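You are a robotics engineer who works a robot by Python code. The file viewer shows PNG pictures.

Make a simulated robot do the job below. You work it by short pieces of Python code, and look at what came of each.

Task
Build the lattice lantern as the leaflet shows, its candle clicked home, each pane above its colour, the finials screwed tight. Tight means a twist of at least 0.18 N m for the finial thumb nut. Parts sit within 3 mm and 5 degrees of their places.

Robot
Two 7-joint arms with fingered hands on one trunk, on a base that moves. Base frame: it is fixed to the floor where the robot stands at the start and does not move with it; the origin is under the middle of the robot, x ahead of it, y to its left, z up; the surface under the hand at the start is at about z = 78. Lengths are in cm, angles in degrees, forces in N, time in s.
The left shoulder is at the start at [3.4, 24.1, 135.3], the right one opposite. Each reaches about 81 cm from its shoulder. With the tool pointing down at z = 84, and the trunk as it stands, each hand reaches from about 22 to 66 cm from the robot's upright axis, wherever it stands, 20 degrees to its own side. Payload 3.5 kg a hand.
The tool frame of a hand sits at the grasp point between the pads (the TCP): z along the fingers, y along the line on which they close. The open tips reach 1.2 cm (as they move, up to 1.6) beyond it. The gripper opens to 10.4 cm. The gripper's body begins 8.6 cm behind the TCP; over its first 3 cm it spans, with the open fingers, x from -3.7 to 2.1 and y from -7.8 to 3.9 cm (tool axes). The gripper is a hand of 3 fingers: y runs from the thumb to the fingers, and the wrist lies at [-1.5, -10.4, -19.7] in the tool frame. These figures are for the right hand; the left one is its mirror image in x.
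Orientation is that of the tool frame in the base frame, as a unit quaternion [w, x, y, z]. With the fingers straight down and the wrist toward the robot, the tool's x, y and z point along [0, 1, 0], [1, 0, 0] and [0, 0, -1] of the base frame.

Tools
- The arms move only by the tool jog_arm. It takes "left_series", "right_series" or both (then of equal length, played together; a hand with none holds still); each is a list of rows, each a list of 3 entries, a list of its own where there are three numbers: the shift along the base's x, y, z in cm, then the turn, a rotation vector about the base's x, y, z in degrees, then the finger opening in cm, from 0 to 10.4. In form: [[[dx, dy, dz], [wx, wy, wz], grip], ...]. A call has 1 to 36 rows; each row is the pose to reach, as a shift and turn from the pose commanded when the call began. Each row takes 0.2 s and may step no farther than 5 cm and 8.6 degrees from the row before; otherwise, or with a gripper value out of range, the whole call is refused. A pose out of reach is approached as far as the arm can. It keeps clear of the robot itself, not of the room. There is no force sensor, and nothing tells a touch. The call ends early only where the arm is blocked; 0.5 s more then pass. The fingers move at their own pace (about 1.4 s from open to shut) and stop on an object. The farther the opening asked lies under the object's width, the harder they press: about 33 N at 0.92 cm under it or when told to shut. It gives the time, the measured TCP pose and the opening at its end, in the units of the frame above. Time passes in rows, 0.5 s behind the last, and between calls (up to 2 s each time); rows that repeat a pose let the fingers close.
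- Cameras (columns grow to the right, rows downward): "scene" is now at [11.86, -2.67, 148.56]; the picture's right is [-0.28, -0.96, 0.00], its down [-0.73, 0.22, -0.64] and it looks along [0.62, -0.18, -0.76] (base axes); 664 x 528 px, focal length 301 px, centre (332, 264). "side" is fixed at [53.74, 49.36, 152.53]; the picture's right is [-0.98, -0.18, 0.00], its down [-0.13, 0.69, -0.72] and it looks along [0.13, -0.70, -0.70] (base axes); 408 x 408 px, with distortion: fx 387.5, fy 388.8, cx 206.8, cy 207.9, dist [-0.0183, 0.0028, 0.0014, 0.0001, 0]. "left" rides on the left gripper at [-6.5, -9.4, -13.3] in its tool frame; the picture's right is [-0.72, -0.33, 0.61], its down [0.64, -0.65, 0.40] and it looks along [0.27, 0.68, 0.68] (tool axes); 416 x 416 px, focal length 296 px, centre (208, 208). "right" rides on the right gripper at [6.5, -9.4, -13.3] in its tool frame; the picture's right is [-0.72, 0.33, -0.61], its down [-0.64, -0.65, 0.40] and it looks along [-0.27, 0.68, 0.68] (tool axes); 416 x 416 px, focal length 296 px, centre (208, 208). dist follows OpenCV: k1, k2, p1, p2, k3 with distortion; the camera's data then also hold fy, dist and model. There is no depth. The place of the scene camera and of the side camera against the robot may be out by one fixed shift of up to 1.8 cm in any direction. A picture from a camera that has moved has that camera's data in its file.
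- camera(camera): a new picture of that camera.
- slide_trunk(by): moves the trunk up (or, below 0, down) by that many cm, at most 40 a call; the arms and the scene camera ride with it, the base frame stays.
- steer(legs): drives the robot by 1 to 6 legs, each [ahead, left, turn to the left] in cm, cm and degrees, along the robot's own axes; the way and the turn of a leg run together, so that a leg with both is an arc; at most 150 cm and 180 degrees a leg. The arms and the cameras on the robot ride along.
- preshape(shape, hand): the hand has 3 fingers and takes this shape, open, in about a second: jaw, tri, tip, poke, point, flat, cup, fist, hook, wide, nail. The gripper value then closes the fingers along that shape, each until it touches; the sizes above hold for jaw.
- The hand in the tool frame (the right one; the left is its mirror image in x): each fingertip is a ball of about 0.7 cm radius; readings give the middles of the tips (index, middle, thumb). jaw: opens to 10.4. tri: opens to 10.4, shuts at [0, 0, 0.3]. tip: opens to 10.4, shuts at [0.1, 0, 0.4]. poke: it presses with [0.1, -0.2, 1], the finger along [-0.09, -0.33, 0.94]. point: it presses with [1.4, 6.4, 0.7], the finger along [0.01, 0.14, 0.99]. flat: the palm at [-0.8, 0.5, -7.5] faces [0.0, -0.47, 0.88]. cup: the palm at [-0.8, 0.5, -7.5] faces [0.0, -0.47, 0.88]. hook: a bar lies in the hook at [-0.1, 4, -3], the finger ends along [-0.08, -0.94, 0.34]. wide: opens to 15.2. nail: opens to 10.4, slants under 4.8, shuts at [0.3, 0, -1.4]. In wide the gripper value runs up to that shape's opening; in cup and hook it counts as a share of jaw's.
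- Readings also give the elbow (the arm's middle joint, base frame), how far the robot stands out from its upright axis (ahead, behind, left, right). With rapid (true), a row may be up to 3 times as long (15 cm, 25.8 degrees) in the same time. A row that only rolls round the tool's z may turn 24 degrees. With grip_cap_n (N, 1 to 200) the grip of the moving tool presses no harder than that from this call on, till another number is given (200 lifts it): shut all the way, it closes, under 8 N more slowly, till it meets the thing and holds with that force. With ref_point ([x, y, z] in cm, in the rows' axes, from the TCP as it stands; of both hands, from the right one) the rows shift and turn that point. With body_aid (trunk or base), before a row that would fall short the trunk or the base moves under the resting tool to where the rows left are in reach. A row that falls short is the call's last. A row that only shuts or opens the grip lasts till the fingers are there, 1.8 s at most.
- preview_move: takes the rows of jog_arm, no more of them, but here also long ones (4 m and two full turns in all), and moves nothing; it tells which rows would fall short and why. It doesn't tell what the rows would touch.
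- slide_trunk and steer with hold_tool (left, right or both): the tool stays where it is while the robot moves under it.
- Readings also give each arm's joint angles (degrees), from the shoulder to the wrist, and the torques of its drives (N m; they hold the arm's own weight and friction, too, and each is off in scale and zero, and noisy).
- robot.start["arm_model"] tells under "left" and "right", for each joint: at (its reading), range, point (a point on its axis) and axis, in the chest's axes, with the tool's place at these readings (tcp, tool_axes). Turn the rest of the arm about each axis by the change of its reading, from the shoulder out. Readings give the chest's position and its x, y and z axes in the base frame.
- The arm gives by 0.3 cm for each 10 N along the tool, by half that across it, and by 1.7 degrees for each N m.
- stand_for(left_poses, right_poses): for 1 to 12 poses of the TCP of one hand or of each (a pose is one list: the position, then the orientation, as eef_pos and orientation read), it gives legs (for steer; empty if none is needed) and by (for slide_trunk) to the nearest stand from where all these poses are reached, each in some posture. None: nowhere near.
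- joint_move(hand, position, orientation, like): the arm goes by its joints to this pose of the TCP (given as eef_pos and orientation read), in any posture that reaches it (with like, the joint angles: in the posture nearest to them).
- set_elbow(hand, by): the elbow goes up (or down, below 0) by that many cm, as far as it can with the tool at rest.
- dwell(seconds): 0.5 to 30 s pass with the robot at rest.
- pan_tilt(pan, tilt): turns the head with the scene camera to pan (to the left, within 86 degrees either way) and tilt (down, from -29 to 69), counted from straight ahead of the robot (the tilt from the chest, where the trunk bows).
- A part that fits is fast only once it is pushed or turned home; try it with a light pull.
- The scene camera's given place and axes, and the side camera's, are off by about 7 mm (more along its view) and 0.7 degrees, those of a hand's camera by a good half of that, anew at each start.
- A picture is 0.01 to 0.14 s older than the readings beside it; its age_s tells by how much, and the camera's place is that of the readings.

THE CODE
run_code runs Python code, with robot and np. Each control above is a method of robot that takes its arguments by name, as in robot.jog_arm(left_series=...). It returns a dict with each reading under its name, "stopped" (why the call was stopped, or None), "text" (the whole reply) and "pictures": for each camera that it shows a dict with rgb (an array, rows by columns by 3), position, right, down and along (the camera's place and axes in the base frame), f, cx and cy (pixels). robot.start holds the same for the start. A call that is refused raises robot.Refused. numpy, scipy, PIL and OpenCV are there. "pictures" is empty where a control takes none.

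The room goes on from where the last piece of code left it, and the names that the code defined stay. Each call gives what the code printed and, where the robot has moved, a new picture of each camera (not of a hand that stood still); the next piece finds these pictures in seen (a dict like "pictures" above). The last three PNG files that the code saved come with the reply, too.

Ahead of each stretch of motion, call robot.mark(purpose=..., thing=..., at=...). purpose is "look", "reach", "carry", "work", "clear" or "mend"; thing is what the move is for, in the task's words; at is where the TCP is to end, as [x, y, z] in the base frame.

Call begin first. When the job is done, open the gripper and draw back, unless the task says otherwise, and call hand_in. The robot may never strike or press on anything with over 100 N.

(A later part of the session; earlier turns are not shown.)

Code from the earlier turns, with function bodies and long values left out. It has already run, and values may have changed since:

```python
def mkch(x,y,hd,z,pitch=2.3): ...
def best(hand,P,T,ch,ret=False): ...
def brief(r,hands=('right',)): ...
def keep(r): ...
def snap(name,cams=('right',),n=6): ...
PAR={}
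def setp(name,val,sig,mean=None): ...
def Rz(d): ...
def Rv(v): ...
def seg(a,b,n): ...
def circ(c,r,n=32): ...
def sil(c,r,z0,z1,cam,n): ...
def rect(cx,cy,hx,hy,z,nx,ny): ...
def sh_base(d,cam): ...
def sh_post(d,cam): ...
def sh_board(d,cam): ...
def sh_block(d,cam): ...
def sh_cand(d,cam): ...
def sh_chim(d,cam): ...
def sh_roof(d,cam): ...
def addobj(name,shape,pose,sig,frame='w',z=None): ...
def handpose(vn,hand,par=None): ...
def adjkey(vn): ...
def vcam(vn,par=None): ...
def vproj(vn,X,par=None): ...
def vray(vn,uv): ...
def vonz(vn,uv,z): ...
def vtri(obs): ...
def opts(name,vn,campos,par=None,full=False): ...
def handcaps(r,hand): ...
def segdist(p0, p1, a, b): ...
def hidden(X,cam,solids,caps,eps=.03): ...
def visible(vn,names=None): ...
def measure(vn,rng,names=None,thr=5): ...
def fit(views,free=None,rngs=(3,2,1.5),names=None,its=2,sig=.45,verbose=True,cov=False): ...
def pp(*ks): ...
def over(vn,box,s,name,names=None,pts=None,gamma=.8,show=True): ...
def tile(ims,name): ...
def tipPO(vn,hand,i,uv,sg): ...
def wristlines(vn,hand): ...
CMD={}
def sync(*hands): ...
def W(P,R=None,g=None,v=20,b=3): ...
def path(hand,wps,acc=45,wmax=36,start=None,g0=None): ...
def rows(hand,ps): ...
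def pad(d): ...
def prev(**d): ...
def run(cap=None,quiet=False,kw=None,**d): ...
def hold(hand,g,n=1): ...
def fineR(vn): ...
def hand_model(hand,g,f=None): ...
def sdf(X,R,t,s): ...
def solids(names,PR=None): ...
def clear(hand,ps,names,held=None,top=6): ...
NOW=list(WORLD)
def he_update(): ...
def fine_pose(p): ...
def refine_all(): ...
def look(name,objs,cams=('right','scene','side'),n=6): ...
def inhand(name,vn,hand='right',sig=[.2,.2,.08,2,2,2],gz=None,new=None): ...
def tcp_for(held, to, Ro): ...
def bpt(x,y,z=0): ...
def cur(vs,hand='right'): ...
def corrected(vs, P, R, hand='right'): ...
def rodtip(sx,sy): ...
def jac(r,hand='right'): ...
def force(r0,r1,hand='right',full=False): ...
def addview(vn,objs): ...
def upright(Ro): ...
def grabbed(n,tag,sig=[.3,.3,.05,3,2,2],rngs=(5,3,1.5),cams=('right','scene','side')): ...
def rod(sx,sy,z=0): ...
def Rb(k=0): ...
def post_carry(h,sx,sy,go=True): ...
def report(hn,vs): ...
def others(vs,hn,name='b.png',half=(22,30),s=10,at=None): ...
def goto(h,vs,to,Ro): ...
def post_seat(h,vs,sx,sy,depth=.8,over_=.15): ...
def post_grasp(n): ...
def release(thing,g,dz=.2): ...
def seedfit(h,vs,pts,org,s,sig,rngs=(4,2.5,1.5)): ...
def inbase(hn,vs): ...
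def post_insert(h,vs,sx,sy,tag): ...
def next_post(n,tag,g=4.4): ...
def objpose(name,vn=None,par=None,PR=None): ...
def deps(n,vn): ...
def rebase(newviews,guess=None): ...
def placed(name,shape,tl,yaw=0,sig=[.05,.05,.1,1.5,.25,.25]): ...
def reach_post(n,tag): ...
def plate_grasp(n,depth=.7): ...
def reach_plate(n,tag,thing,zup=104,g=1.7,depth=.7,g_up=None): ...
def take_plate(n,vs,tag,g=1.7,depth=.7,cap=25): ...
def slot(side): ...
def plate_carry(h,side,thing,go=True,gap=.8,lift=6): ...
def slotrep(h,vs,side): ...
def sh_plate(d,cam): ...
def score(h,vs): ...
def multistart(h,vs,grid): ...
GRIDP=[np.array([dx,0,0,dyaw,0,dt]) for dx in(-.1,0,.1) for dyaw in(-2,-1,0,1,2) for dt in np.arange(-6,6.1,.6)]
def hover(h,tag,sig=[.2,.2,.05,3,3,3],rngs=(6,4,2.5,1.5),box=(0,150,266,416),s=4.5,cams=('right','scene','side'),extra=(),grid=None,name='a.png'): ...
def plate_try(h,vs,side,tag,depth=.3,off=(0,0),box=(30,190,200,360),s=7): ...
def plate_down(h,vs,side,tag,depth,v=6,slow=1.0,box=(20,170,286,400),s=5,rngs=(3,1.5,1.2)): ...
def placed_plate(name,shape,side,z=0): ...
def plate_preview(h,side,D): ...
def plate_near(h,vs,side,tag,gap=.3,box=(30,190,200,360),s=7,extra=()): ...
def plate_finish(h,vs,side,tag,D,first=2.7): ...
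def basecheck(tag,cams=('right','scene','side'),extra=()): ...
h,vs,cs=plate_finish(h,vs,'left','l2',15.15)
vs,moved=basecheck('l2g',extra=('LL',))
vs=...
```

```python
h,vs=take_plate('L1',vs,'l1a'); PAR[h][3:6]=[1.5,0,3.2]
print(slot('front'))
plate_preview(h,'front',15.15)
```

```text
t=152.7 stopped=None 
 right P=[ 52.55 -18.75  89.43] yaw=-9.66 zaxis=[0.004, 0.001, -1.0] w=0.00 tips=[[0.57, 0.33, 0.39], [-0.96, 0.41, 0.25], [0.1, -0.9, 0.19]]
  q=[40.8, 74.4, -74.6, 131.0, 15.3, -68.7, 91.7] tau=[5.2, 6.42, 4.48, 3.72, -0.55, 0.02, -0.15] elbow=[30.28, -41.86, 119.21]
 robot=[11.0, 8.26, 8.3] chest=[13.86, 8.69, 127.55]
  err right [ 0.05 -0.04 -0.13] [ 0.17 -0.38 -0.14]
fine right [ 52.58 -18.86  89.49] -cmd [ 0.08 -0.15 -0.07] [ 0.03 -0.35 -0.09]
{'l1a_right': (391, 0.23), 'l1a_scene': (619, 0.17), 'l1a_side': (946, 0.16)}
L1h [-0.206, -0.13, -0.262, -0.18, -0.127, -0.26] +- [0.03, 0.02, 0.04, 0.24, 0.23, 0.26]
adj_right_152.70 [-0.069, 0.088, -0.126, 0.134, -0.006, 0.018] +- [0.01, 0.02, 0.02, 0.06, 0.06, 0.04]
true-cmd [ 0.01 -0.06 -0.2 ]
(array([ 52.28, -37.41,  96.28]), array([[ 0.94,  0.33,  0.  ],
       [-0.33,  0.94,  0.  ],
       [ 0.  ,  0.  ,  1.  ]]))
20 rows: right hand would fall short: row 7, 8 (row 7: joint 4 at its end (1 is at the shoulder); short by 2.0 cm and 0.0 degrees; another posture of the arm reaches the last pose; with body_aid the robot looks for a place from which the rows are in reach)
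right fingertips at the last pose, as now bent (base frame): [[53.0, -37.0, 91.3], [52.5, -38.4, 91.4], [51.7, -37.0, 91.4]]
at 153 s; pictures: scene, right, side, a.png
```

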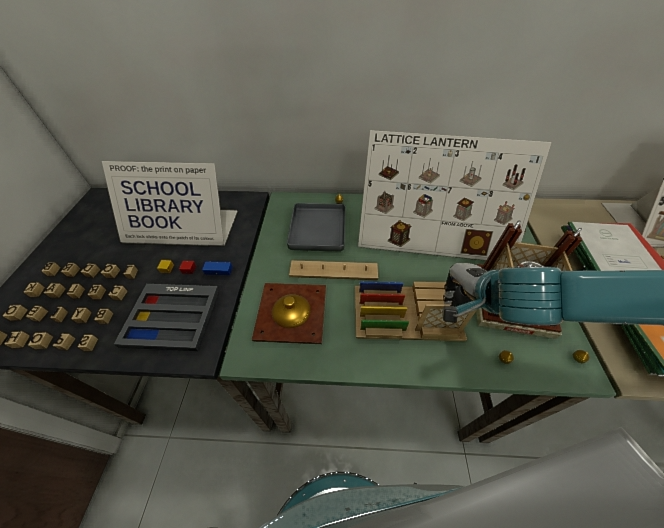

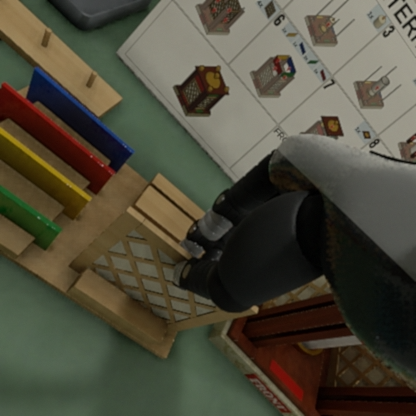

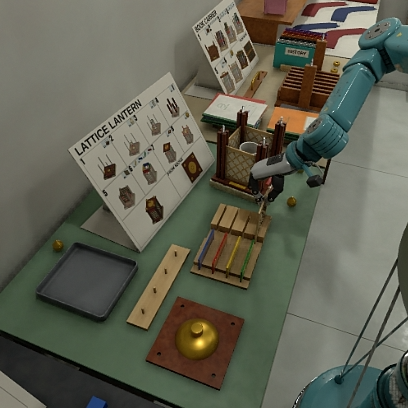

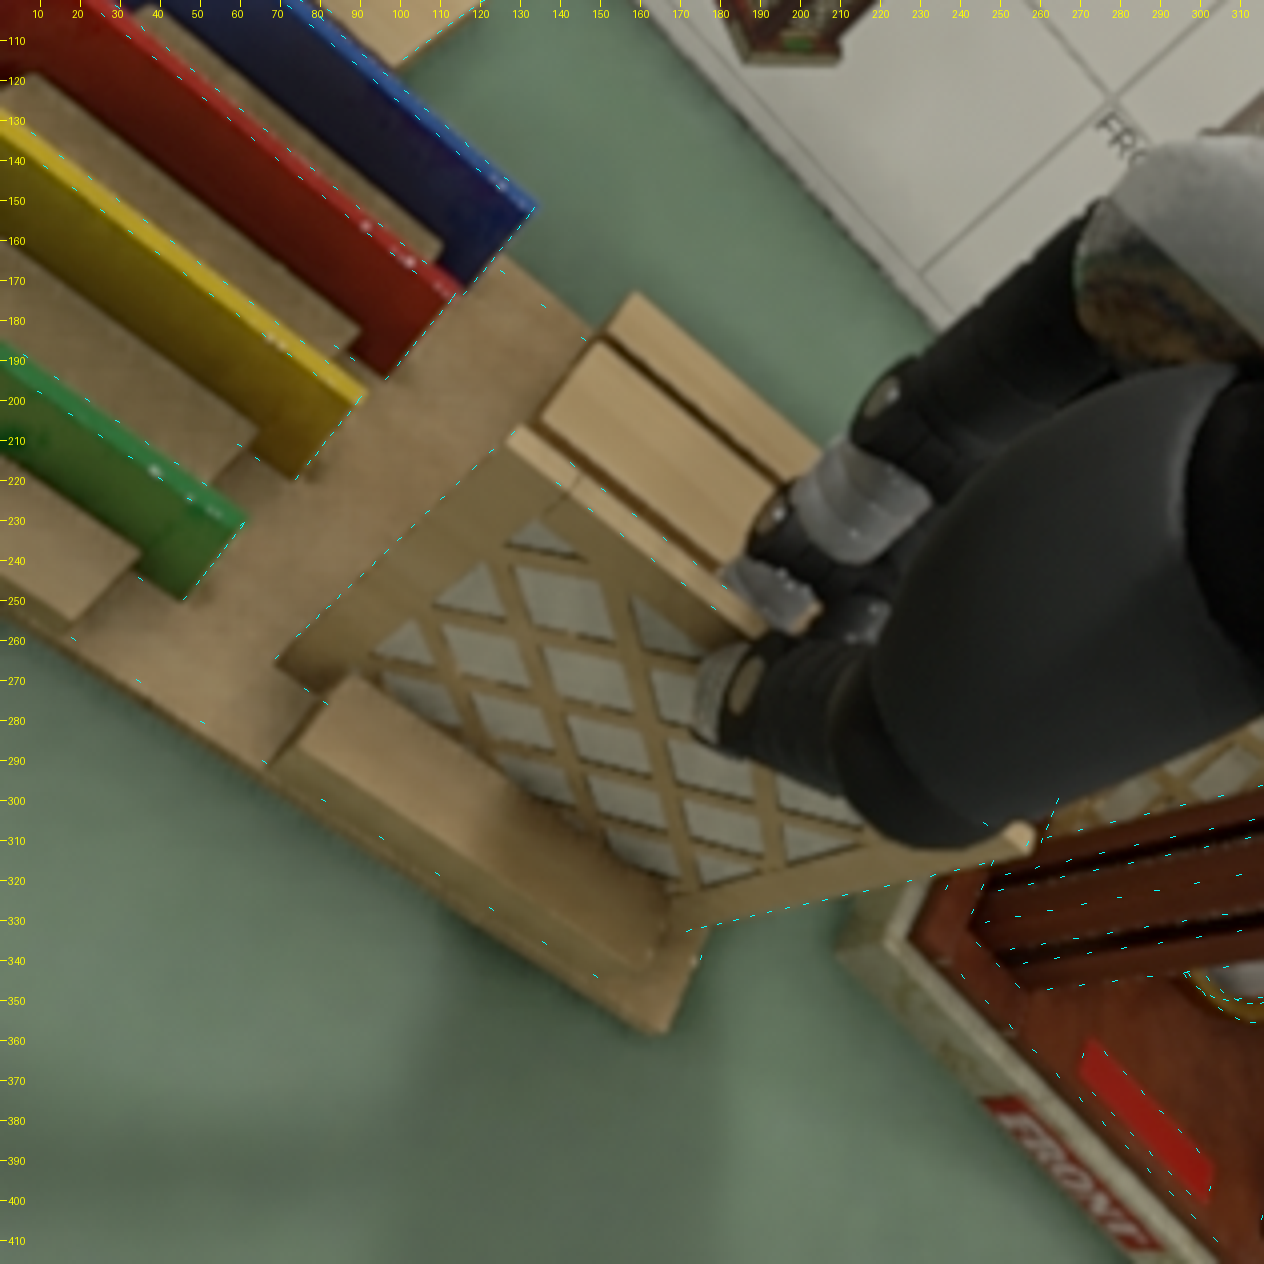

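```python
import inspect
c,Rs=slot('front'); Pt,Rt=tcp_for(h,c+[0,0,2.4],Rs); P0,R0=CMD['right']; up=Pt[2]+2.1
for via in ([57,-21.5],[58.5,-21]):
    wps=[W(P0+[0,0,5],v=8,b=1),W([via[0],via[1],up],b=4,v=20),W([Pt[0],Pt[1],up+.3],Rt,b=1.3,v=20)]
    pr=path('right',wps+[W(Pt-[0,0,2.4+15.15],v=16)],wmax=40); prev(right=pr)
    pr=path('right',wps+[W(Pt,v=6)],wmax=40); clear('right',pr,NOW,held=h)
```

```text
19 rows: every row is in reach
right fingertips at the last pose, as now bent (base frame): [[53.0, -37.0, 91.3], [52.5, -38.4, 91.4], [51.7, -37.0, 91.4]]
clear: [('blkL*', (-0.85, 'held', 1)), ('base*', (0.61, 'held', 14)), ('rack*', (0.81, 'held', 1)), ('table*', (1.29, 'held', 1)), ('pG*', (2.03, 'held', 1)), ('Q_FR*', (2.4, 'held', 14))]
19 rows: every row is in reach
right fingertips at the last pose, as now bent (base frame): [[53.0, -37.0, 91.3], [52.5, -38.4, 91.4], [51.7, -37.0, 91.4]]
clear: [('blkL*', (-0.85, 'held', 1)), ('base*', (0.61, 'held', 14)), ('rack*', (0.82, 'held', 1)), ('table*', (1.31, 'held', 1)), ('pG*', (2.03, 'held', 1)), ('Q_FR*', (2.4, 'held', 14))]
at 153 s; pictures: scene, side
```

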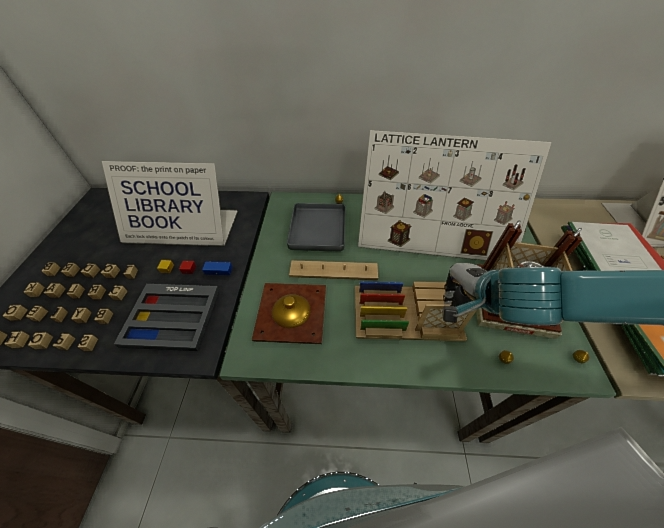

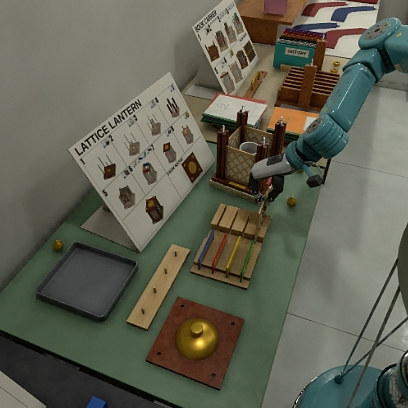

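```python
via=[57.5,-21.3]
wps=[W(P0+[0,0,5],v=8,b=1),W([via[0],via[1],up],b=4,v=20),W([Pt[0],Pt[1],up+.3],Rt,b=1.3,v=20)]
pr=path('right',wps+[W(Pt,v=6)],wmax=40)
robot.mark(purpose='carry',thing='lattice',at=(Pt-[0,0,2.4+15.2]).round(1).tolist())
r=run(right=pr)
h,vs=hover(h,'l1b',sig=[.2,.2,.05,3,1.5,4],rngs=(3,2,1.5,1.2),box=(20,170,286,400),s=5,grid=GRIDP)
slotrep(h,vs,'front'); others(vs,h,half=(38,45),s=9)
```

```text
t=155.9 stopped=None 
 right P=[ 52.44 -37.32 109.18] yaw=-21.04 zaxis=[0.06, -0.017, -0.998] w=0.00 tips=[[0.57, 0.33, 0.39], [-0.92, 0.39, 0.32], [0.1, -0.9, 0.19]]
  q=[65.7, 114.1, -67.7, 130.6, 60.4, -54.9, 61.9] tau=[1.63, 5.44, 5.78, 0.16, -0.63, 0.3, -0.12] elbow=[14.83, -44.4, 133.4]
 robot=[11.0, 8.26, 8.3] chest=[13.85, 8.69, 127.54]
  err right [-0.07  0.04 -0.1 ] [ 0.1  -0.43 -0.03]
fine right [ 52.36 -37.35 109.22] -cmd [-0.15  0.01 -0.06] [-0.01 -0.26 -0.06]
{'l1b_right': (540, 0.31), 'l1b_scene': (1093, 0.17), 'l1b_side': (1108, 0.17)}
l1b_h [-0.238, -0.067, -0.245, 1.294, 0.447, 4.932] +- [0.02, 0.02, 0.03, 0.19, 0.2, 0.13]
adj_right_155.90 [0.083, 0.034, -0.053, -0.017, -0.076, 0.069] +- [0.02, 0.02, 0.03, 0.06, 0.05, 0.06]
true-cmd [-0.06  0.04 -0.11] [-0.02 -0.34  0.01]
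in base: pos [-6.118, 0.22, 17.482] yaw -0.16 lean [ 1.4  -0.55]
corners (normal, along, up): [[-0.34, 0.184, 2.358], [-0.374, 0.185, 2.26]] lean [ 1.4  -0.56]
at 156 s; pictures: scene, right, side, a.png, b.png
```

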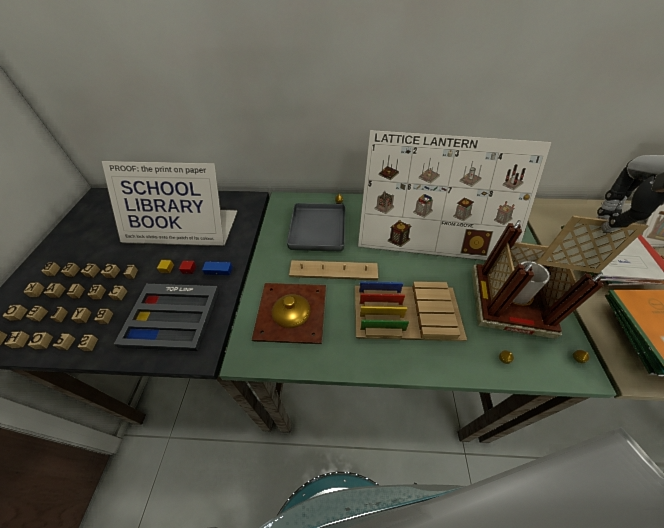

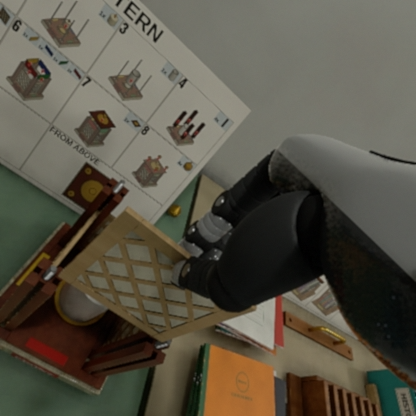

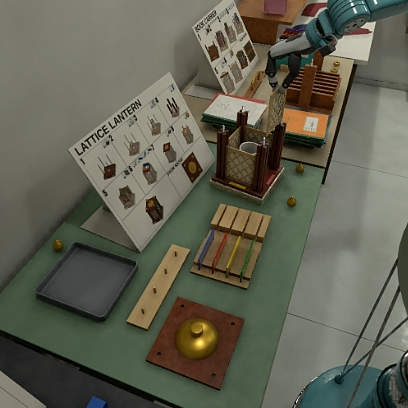

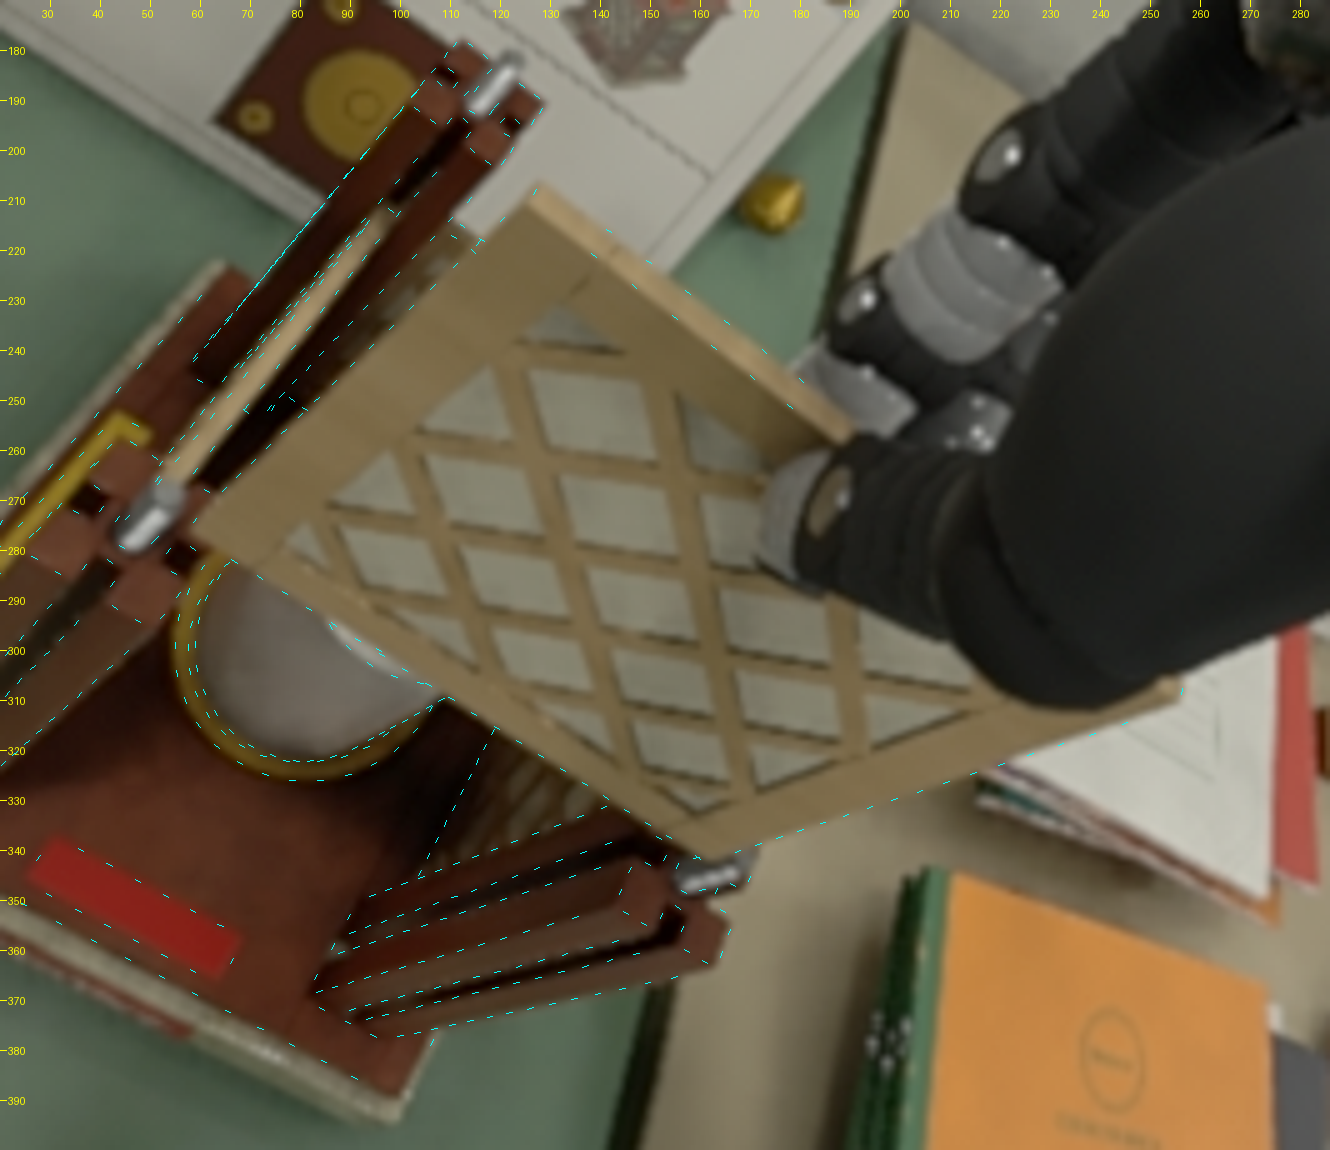

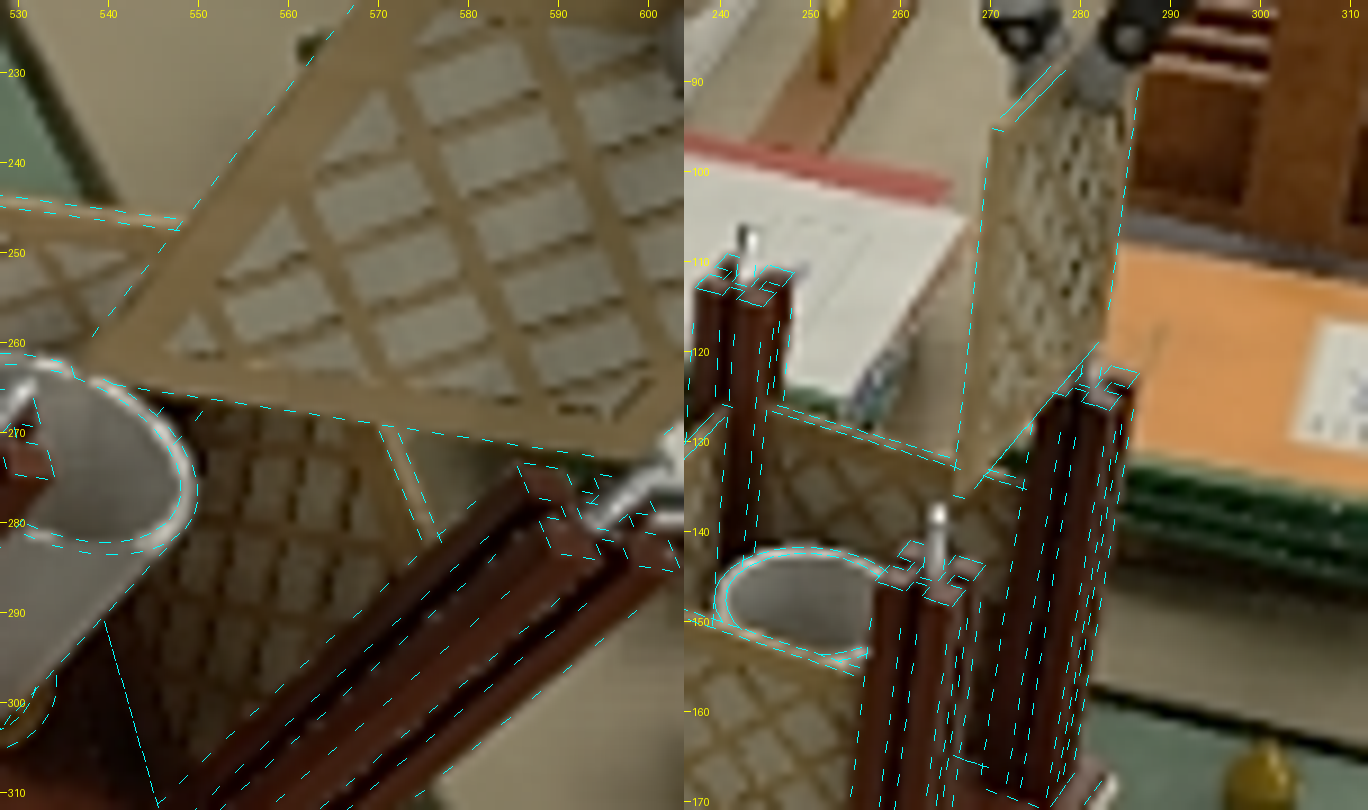

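```python
h,vs,cs=plate_near(h,vs,'front','l1c')
```

```text
t=157.4 stopped=None 
 right P=[ 52.64 -37.53 107.37] yaw=-21.02 zaxis=[0.078, -0.036, -0.996] w=0.00 tips=[[0.62, 0.41, 0.39], [-0.92, 0.39, 0.32], [0.16, -0.8, 0.21]]
  q=[65.0, 113.5, -71.8, 131.2, 53.2, -52.2, 66.4] tau=[1.68, 6.42, 5.8, 0.45, -0.63, 0.34, -0.12] elbow=[15.48, -44.31, 132.86]
 robot=[11.0, 8.26, 8.3] chest=[13.85, 8.69, 127.54]
  err right [ 0.07 -0.06  0.09] [-0.   -0.33 -0.23]
fine right [ 52.52 -37.61 107.23] -cmd [-0.05 -0.14 -0.05] [-0.01 -0.34 -0.18]
{'l1c_right': (478, 0.32), 'l1c_scene': (1059, 0.18), 'l1c_side': (1098, 0.18)}
l1c_h [-0.376, 0.031, -0.249, 0.103, -0.152, 4.239] +- [0.03, 0.02, 0.03, 0.29, 0.22, 0.23]
adj_right_157.40 [0.083, 0.103, 0.03, -0.028, -0.004, 0.05] +- [0.02, 0.02, 0.03, 0.06, 0.06, 0.06]
true-cmd [ 0.04 -0.04 -0.02] [-0.04 -0.34 -0.13]
in base: pos [-5.648, -0.001, 15.546] yaw -1.33 lean [-0.69  0.53]
corners (normal, along, up): [[0.233, -0.038, 0.327], [-0.008, -0.035, 0.418]] lean [-0.69  0.53]
at 157 s; pictures: scene, right, side, a.png, b.png
```

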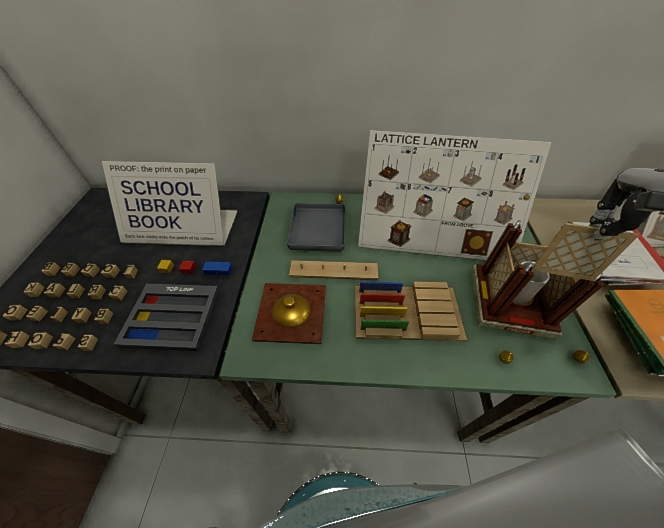

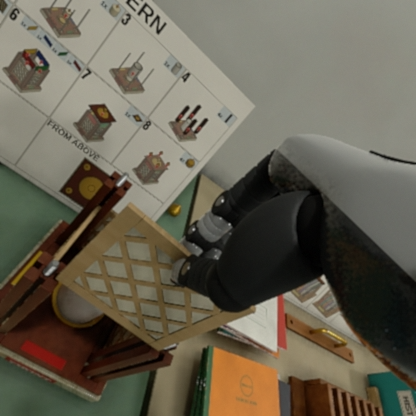

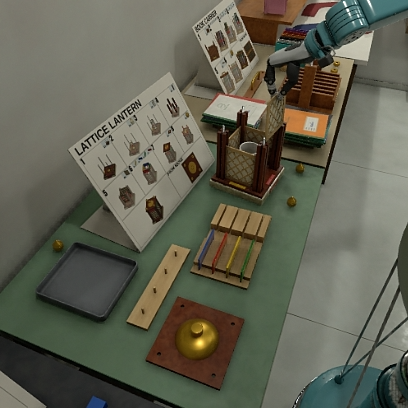

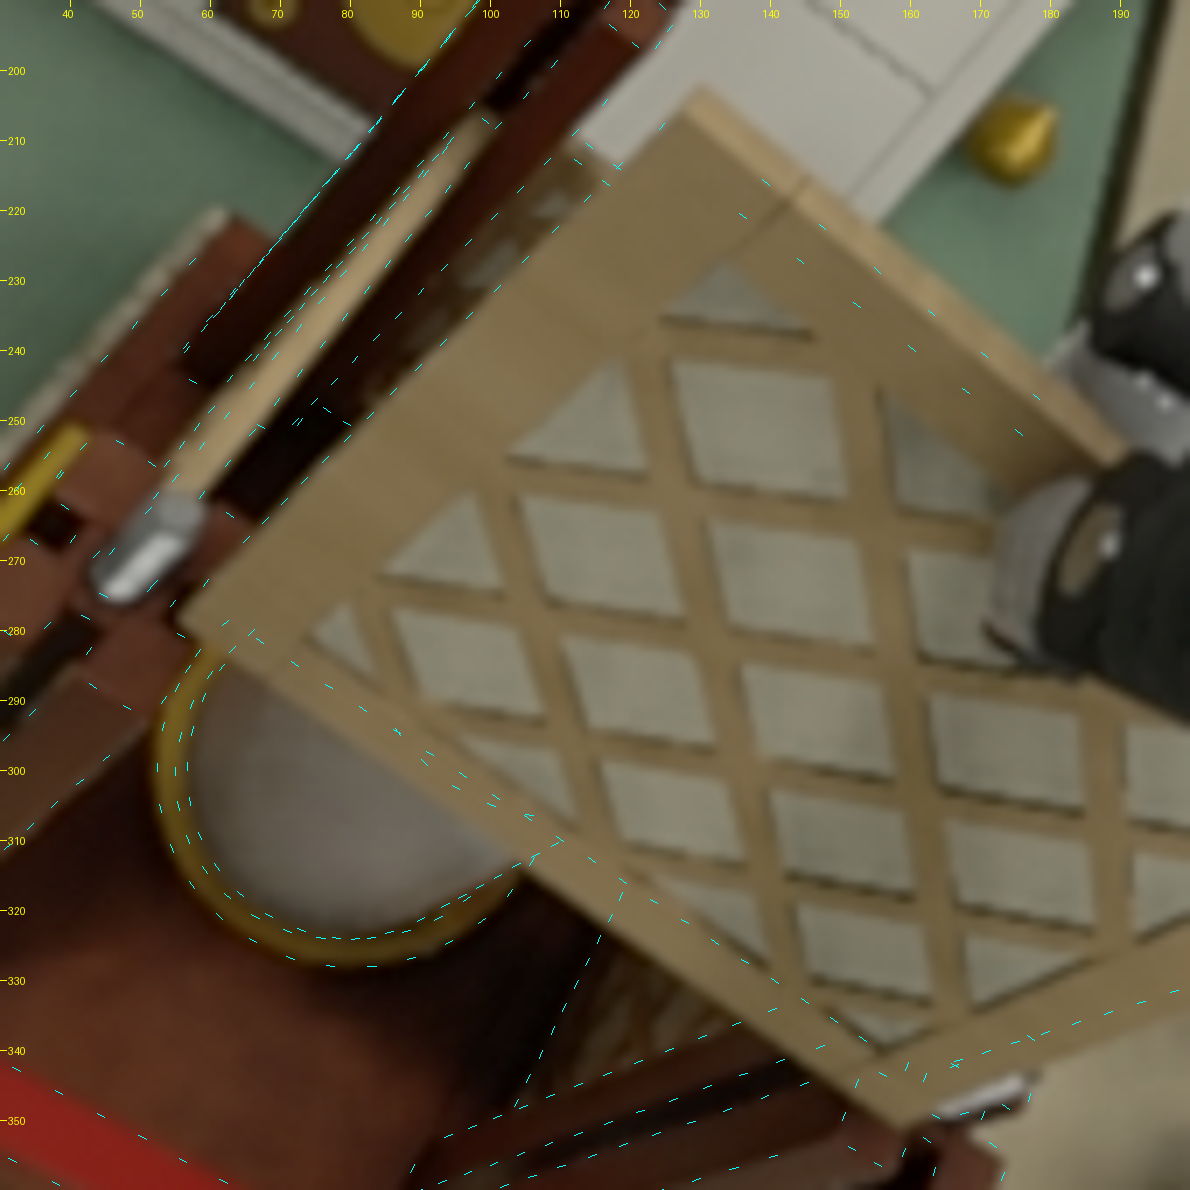

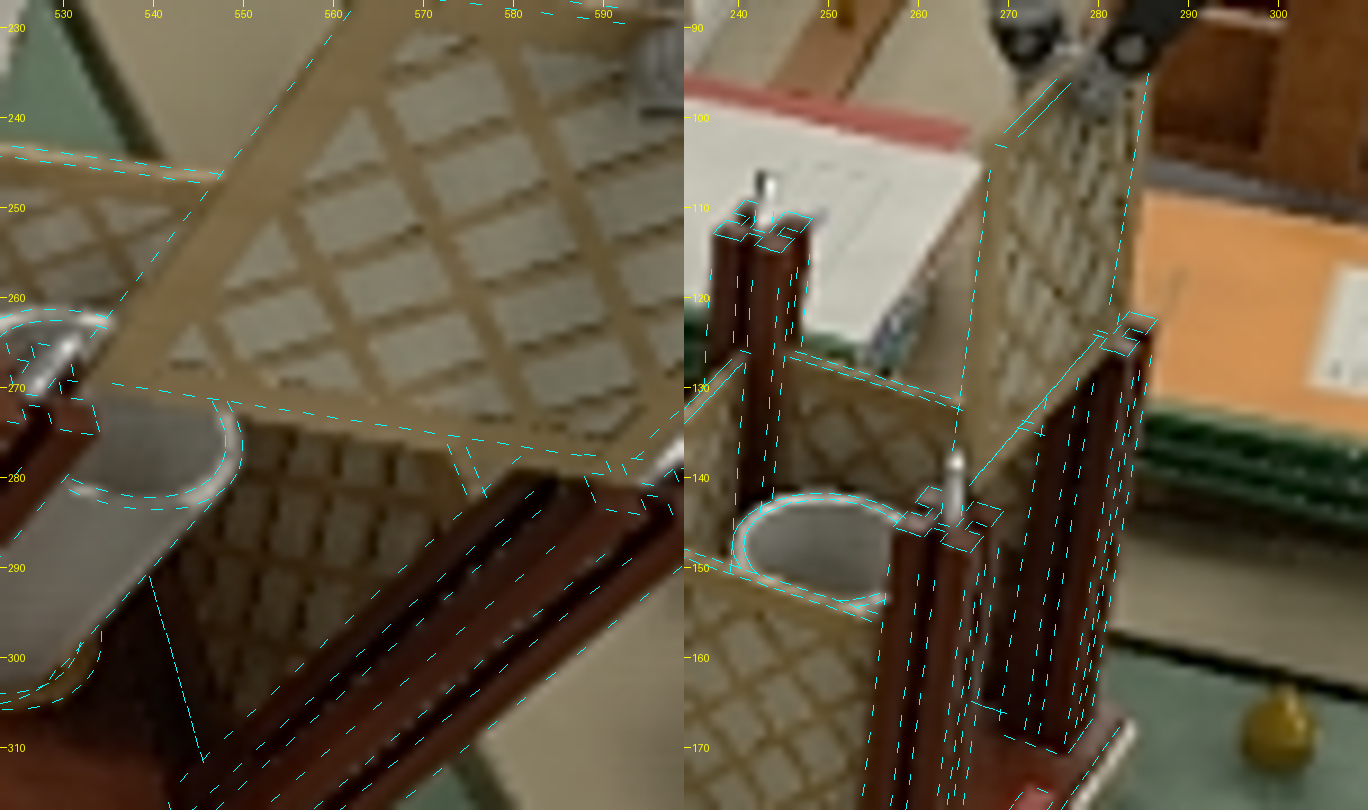

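```python
print(GRIDP)
PAR[h][:]=PAR['l1b_h']; PAR[h][5]+=3; PAR[h][1]+=.1
h,vs=hover(h,'l1c2',sig=[.2,.2,.05,3,1.5,4],rngs=(3,2,1.5,1.2),box=(30,190,200,360),s=7,grid=GRIDP)
slotrep(h,vs,'front'); others(vs,h,half=(38,45),s=9)
```

```text
. , -1. ,  0. ,  1.8]), array([ 0. ,  0. ,  0. , -1. ,  0. ,  2.4]), array([ 0.,  0.,  0., -1.,  0.,  3.]), array([ 0. ,  0. ,  0. , -1. ,  0. ,  3.6]), array([ 0. ,  0. ,  0. , -1. ,  0. ,  4.2]), array([ 0. ,  0. ,  0. , -1. ,  0. ,  4.8]), array([ 0. ,  0. ,  0. , -1. ,  0. ,  5.4]), array([ 0.,  0.,  0., -1.,  0.,  6.]), array([ 0.,  0.,  0.,  0.,  0., -6.]), array([ 0. ,  0. ,  0. ,  0. ,  0. , -5.4]), array([ 0. ,  0. ,  0. ,  0. ,  0. , -4.8]), array([ 0. ,  0. ,  0. ,  0. ,  0. , -4.2]), array([ 0. ,  0. ,  0. ,  0. ,  0. , -3.6]), array([ 0.,  0.,  0.,  0.,  0., -3.]), array([ 0. ,  0. ,  0. ,  0. ,  0. , -2.4]), array([ 0. ,  0. ,  0. ,  0. ,  0. , -1.8]), array([ 0. ,  0. ,  0. ,  0. ,  0. , -1.2]), array([ 0. ,  0. ,  0. ,  0. ,  0. , -0.6]), array([ 0.,  0.,  0.,  0.,  0., -0.]), array([0. , 0. , 0. , 0. , 0. , 0.6]), array([0. , 0. , 0. , 0. , 0. , 1.2]), array([0. , 0. , 0. , 0. , 0. , 1.8]), array([0. , 0. , 0. , 0. , 0. , 2.4]), array([0., 0., 0., 0., 0., 3.]), array([0. , 0. , 0. , 0. , 0. , 3.6]), array([0. , 0. , 0. , 0. , 0. , 4.2]), array([0. , 0. , 0. , 0. , 0. , 4.8]), array([0. , 0. , 0. , 0. , 0. , 5.4]), array([0., 0., 0., 0., 0., 6.]), array([ 0.,  0.,  0.,  1.,  0., -6.]), array([ 0. ,  0. ,  0. ,  1. ,  0. , -5.4]), array([ 0. ,  0. ,  0. ,  1. ,  0. , -4.8]), array([ 0. ,  0. ,  0. ,  1. ,  0. , -4.2]), array([ 0. ,  0. ,  0. ,  1. ,  0. , -3.6]), array([ 0.,  0.,  0.,  1.,  0., -3.]), array([ 0. ,  0. ,  0. ,  1. ,  0. , -2.4]), array([ 0. ,  0. ,  0. ,  1. ,  0. , -1.8]), array([ 0. ,  0. ,  0. ,  1. ,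  0. , -1.2]), array([ 0. ,  0. ,  0. ,  1. ,  0. , -0.6]), array([ 0.,  0.,  0.,  1.,  0., -0.]), array([0. , 0. , 0. , 1. , 0. , 0.6]), array([0. , 0. , 0. , 1. , 0. , 1.2]), array([0. , 0. , 0. , 1. , 0. , 1.8]), array([0. , 0. , 0. , 1. , 0. , 2.4]), array([0., 0., 0., 1., 0., 3.]), array([0. , 0. , 0. , 1. , 0. , 3.6]), array([0. , 0. , 0. , 1. , 0. , 4.2]), array([0. , 0. , 0. , 1. , 0. , 4.8]), array([0. , 0. , 0. , 1. , 0. , 5.4]), array([0., 0., 0., 1., 0., 6.]), array([ 0.,  0.,  0.,  2.,  0., -6.]), array([ 0. ,  0. ,  0. ,  2. ,  0. , -5.4]), array([ 0. ,  0. ,  0. ,  2. ,  0. , -4.8]), array([ 0. ,  0. ,  0. ,  2. ,  0. , -4.2]), array([ 0. ,  0. ,  0. ,  2. ,  0. , -3.6]), array([ 0.,  0.,  0.,  2.,  0., -3.]), array([ 0. ,  0. ,  0. ,  2. ,  0. , -2.4]), array([ 0. ,  0. ,  0. ,  2. ,  0. , -1.8]), array([ 0. ,  0. ,  0. ,  2. ,  0. , -1.2]), array([ 0. ,  0. ,  0. ,  2. ,  0. , -0.6]), array([ 0.,  0.,  0.,  2.,  0., -0.]), array([0. , 0. , 0. , 2. , 0. , 0.6]), array([0. , 0. , 0. , 2. , 0. , 1.2]), array([0. , 0. , 0. , 2. , 0. , 1.8]), array([0. , 0. , 0. , 2. , 0. , 2.4]), array([0., 0., 0., 2., 0., 3.]), array([0. , 0. , 0. , 2. , 0. , 3.6]), array([0. , 0. , 0. , 2. , 0. , 4.2]), array([0. , 0. , 0. , 2. , 0. , 4.8]), array([0. , 0. , 0. , 2. , 0. , 5.4]), array([0., 0., 0., 2., 0., 6.]), array([ 0.1,  0. ,  0. , -2. ,  0. , -6. ]), array([ 0.1,  0. ,  0. , -2. ,  0. , -5.4]), array([ 0.1,  0. ,  0. , -2. ,  0. , -4.8]), array([ 0.1,  0. ,  0. , -2. ,  0. , -4.2]), array([ 0.1,  0. ,  0. , -2. ,  0. , -3.6]), array([ 0.1,  0. ,  0. , -2. ,  0. , -3. ]), array([ 0.1,  0. ,  0. , -2. ,  0. , -2.4]), array([ 0.1,  0. ,  0. , -2. ,  0. , -1.8]), array([ 0.1,  0. ,  0. , -2. ,  0. , -1.2]), array([ 0.1,  0. ,  0. , -2. ,  0. , -0.6]), array([ 0.1,  0. ,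  0. , -2. ,  0. , -0. ]), array([ 0.1,  0. ,  0. , -2. ,  0. ,  0.6]), array([ 0.1,  0. ,  0. , -2. ,  0. ,  1.2]), array([ 0.1,  0. ,  0. , -2. ,  0. ,  1.8]), array([ 0.1,  0. ,  0. , -2. ,  0. ,  2.4]), array([ 0.1,  0. ,  0. , -2. ,  0. ,  3. ]), array([ 0.1,  0. ,  0. , -2. ,  0. ,  3.6]), array([ 0.1,  0. ,  0. , -2. ,  0. ,  4.2]), array([ 0.1,  0. ,  0. , -2. ,  0. ,  4.8]), array([ 0.1,  0. ,  0. , -2. ,  0. ,  5.4]), array([ 0.1,  0. ,  0. , -2. ,  0. ,  6. ]), array([ 0.1,  0. ,  0. , -1. ,  0. , -6. ]), array([ 0.1,  0. ,  0. , -1. ,  0. , -5.4]), array([ 0.1,  0. ,  0. , -1. ,  0. , -4.8]), array([ 0.1,  0. ,  0. , -1. ,  0. , -4.2]), array([ 0.1,  0. ,  0. , -1. ,  0. , -3.6]), array([ 0.1,  0. ,  0. , -1. ,  0. , -3. ]), array([ 0.1,  0. ,  0. , -1. ,  0. , -2.4]), array([ 0.1,  0. ,  0. , -1. ,  0. , -1.8]), array([ 0.1,  0. ,  0. , -1. ,  0. , -1.2]), array([ 0.1,  0. ,  0. , -1. ,  0. , -0.6]), array([ 0.1,  0. ,  0. , -1. ,  0. , -0. ]), array([ 0.1,  0. ,  0. , -1. ,  0. ,  0.6]), array([ 0.1,  0. ,  0. , -1. ,  0. ,  1.2]), array([ 0.1,  0. ,  0. , -1. ,  0. ,  1.8]), array([ 0.1,  0. ,  0. , -1. ,  0. ,  2.4]), array([ 0.1,  0. ,  0. , -1. ,  0. ,  3. ]), array([ 0.1,  0. ,  0. , -1. ,  0. ,  3.6]), array([ 0.1,  0. ,  0. , -1. ,  0. ,  4.2]), array([ 0.1,  0. ,  0. , -1. ,  0. ,  4.8]), array([ 0.1,  0. ,  0. , -1. ,  0. ,  5.4]), array([ 0.1,  0. ,  0. , -1. ,  0. ,  6. ]), array([ 0.1,  0. ,  0. ,  0. ,  0. , -6. ]), array([ 0.1,  0. ,  0. ,  0. ,  0. , -5.4]), array([ 0.1,  0. ,  0. ,  0. ,  0. , -4.8]), array([ 0.1,  0. ,  0. ,  0. ,  0. , -4.2]), array([ 0.1,  0. ,  0. ,  0. ,  0. , -3.6]), array([ 0.1,  0. ,  0. ,  0. ,  0. , -3. ]), array([ 0.1,  0. ,  0. ,  0. ,  0. , -2.4]), array([ 0.1,  0. ,  0. ,  0. ,  0. , -1.8]), array([ 0.1,  0. ,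  0. ,  0. ,  0. , -1.2]), array([ 0.1,  0. ,  0. ,  0. ,  0. , -0.6]), array([ 0.1,  0. ,  0. ,  0. ,  0. , -0. ]), array([0.1, 0. , 0. , 0. , 0. , 0.6]), array([0.1, 0. , 0. , 0. , 0. , 1.2]), array([0.1, 0. , 0. , 0. , 0. , 1.8]), array([0.1, 0. , 0. , 0. , 0. , 2.4]), array([0.1, 0. , 0. , 0. , 0. , 3. ]), array([0.1, 0. , 0. , 0. , 0. , 3.6]), array([0.1, 0. , 0. , 0. , 0. , 4.2]), array([0.1, 0. , 0. , 0. , 0. , 4.8]), array([0.1, 0. , 0. , 0. , 0. , 5.4]), array([0.1, 0. , 0. , 0. , 0. , 6. ]), array([ 0.1,  0. ,  0. ,  1. ,  0. , -6. ]), array([ 0.1,  0. ,  0. ,  1. ,  0. , -5.4]), array([ 0.1,  0. ,  0. ,  1. ,  0. , -4.8]), array([ 0.1,  0. ,  0. ,  1. ,  0. , -4.2]), array([ 0.1,  0. ,  0. ,  1. ,  0. , -3.6]), array([ 0.1,  0. ,  0. ,  1. ,  0. , -3. ]), array([ 0.1,  0. ,  0. ,  1. ,  0. , -2.4]), array([ 0.1,  0. ,  0. ,  1. ,  0. , -1.8]), array([ 0.1,  0. ,  0. ,  1. ,  0. , -1.2]), array([ 0.1,  0. ,  0. ,  1. ,  0. , -0.6]), array([ 0.1,  0. ,  0. ,  1. ,  0. , -0. ]), array([0.1, 0. , 0. , 1. , 0. , 0.6]), array([0.1, 0. , 0. , 1. , 0. , 1.2]), array([0.1, 0. , 0. , 1. , 0. , 1.8]), array([0.1, 0. , 0. , 1. , 0. , 2.4]), array([0.1, 0. , 0. , 1. , 0. , 3. ]), array([0.1, 0. , 0. , 1. , 0. , 3.6]), array([0.1, 0. , 0. , 1. , 0. , 4.2]), array([0.1, 0. , 0. , 1. , 0. , 4.8]), array([0.1, 0. , 0. , 1. , 0. , 5.4]), array([0.1, 0. , 0. , 1. , 0. , 6. ]), array([ 0.1,  0. ,  0. ,  2. ,  0. , -6. ]), array([ 0.1,  0. ,  0. ,  2. ,  0. , -5.4]), array([ 0.1,  0. ,  0. ,  2. ,  0. , -4.8]), array([ 0.1,  0. ,  0. ,  2. ,  0. , -4.2]), array([ 0.1,  0. ,  0. ,  2. ,  0. , -3.6]), array([ 0.1,  0. ,  0. ,  2. ,  0. , -3. ]), array([ 0.1,  0. ,  0. ,  2. ,  0. , -2.4]), array([ 0.1,  0. ,  0. ,  2. ,  0. , -1.8]), array([ 0.1,  0. ,  0. ,  2. ,  0. , -1.2]), array([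 0.1,  0. ,  0. ,  2. ,  0. , -0.6]), array([ 0.1,  0. ,  0. ,  2. ,  0. , -0. ]), array([0.1, 0. , 0. , 2. , 0. , 0.6]), array([0.1, 0. , 0. , 2. , 0. , 1.2]), array([0.1, 0. , 0. , 2. , 0. , 1.8]), array([0.1, 0. , 0. , 2. , 0. , 2.4]), array([0.1, 0. , 0. , 2. , 0. , 3. ]), array([0.1, 0. , 0. , 2. , 0. , 3.6]), array([0.1, 0. , 0. , 2. , 0. , 4.2]), array([0.1, 0. , 0. , 2. , 0. , 4.8]), array([0.1, 0. , 0. , 2. , 0. , 5.4]), array([0.1, 0. , 0. , 2. , 0. , 6. ])]
fine right [ 52.52 -37.61 107.23] -cmd [-0.05 -0.14 -0.05] [-0.01 -0.34 -0.18]
{'l1c2_right': (502, 0.3), 'l1c2_scene': (1056, 0.17), 'l1c2_side': (1090, 0.16)}
l1c2_h [-0.201, 0.014, -0.218, -1.753, -0.081, 8.053] +- [0.02, 0.02, 0.03, 0.2, 0.21, 0.13]
adj_right_157.40 [0.074, 0.103, 0.033, -0.018, -0.019, 0.049] +- [0.02, 0.02, 0.03, 0.06, 0.05, 0.06]
true-cmd [ 0.03 -0.04 -0.02] [-0.03 -0.36 -0.13]
in base: pos [-6.169, 0.053, 15.608] yaw -3.19 lean [3.1  0.09]
corners (normal, along, up): [[-0.123, 0.01, 0.411], [-0.692, 0.026, 0.458]] lean [3.1  0.09]
at 157 s; pictures: a.png, b.png
```

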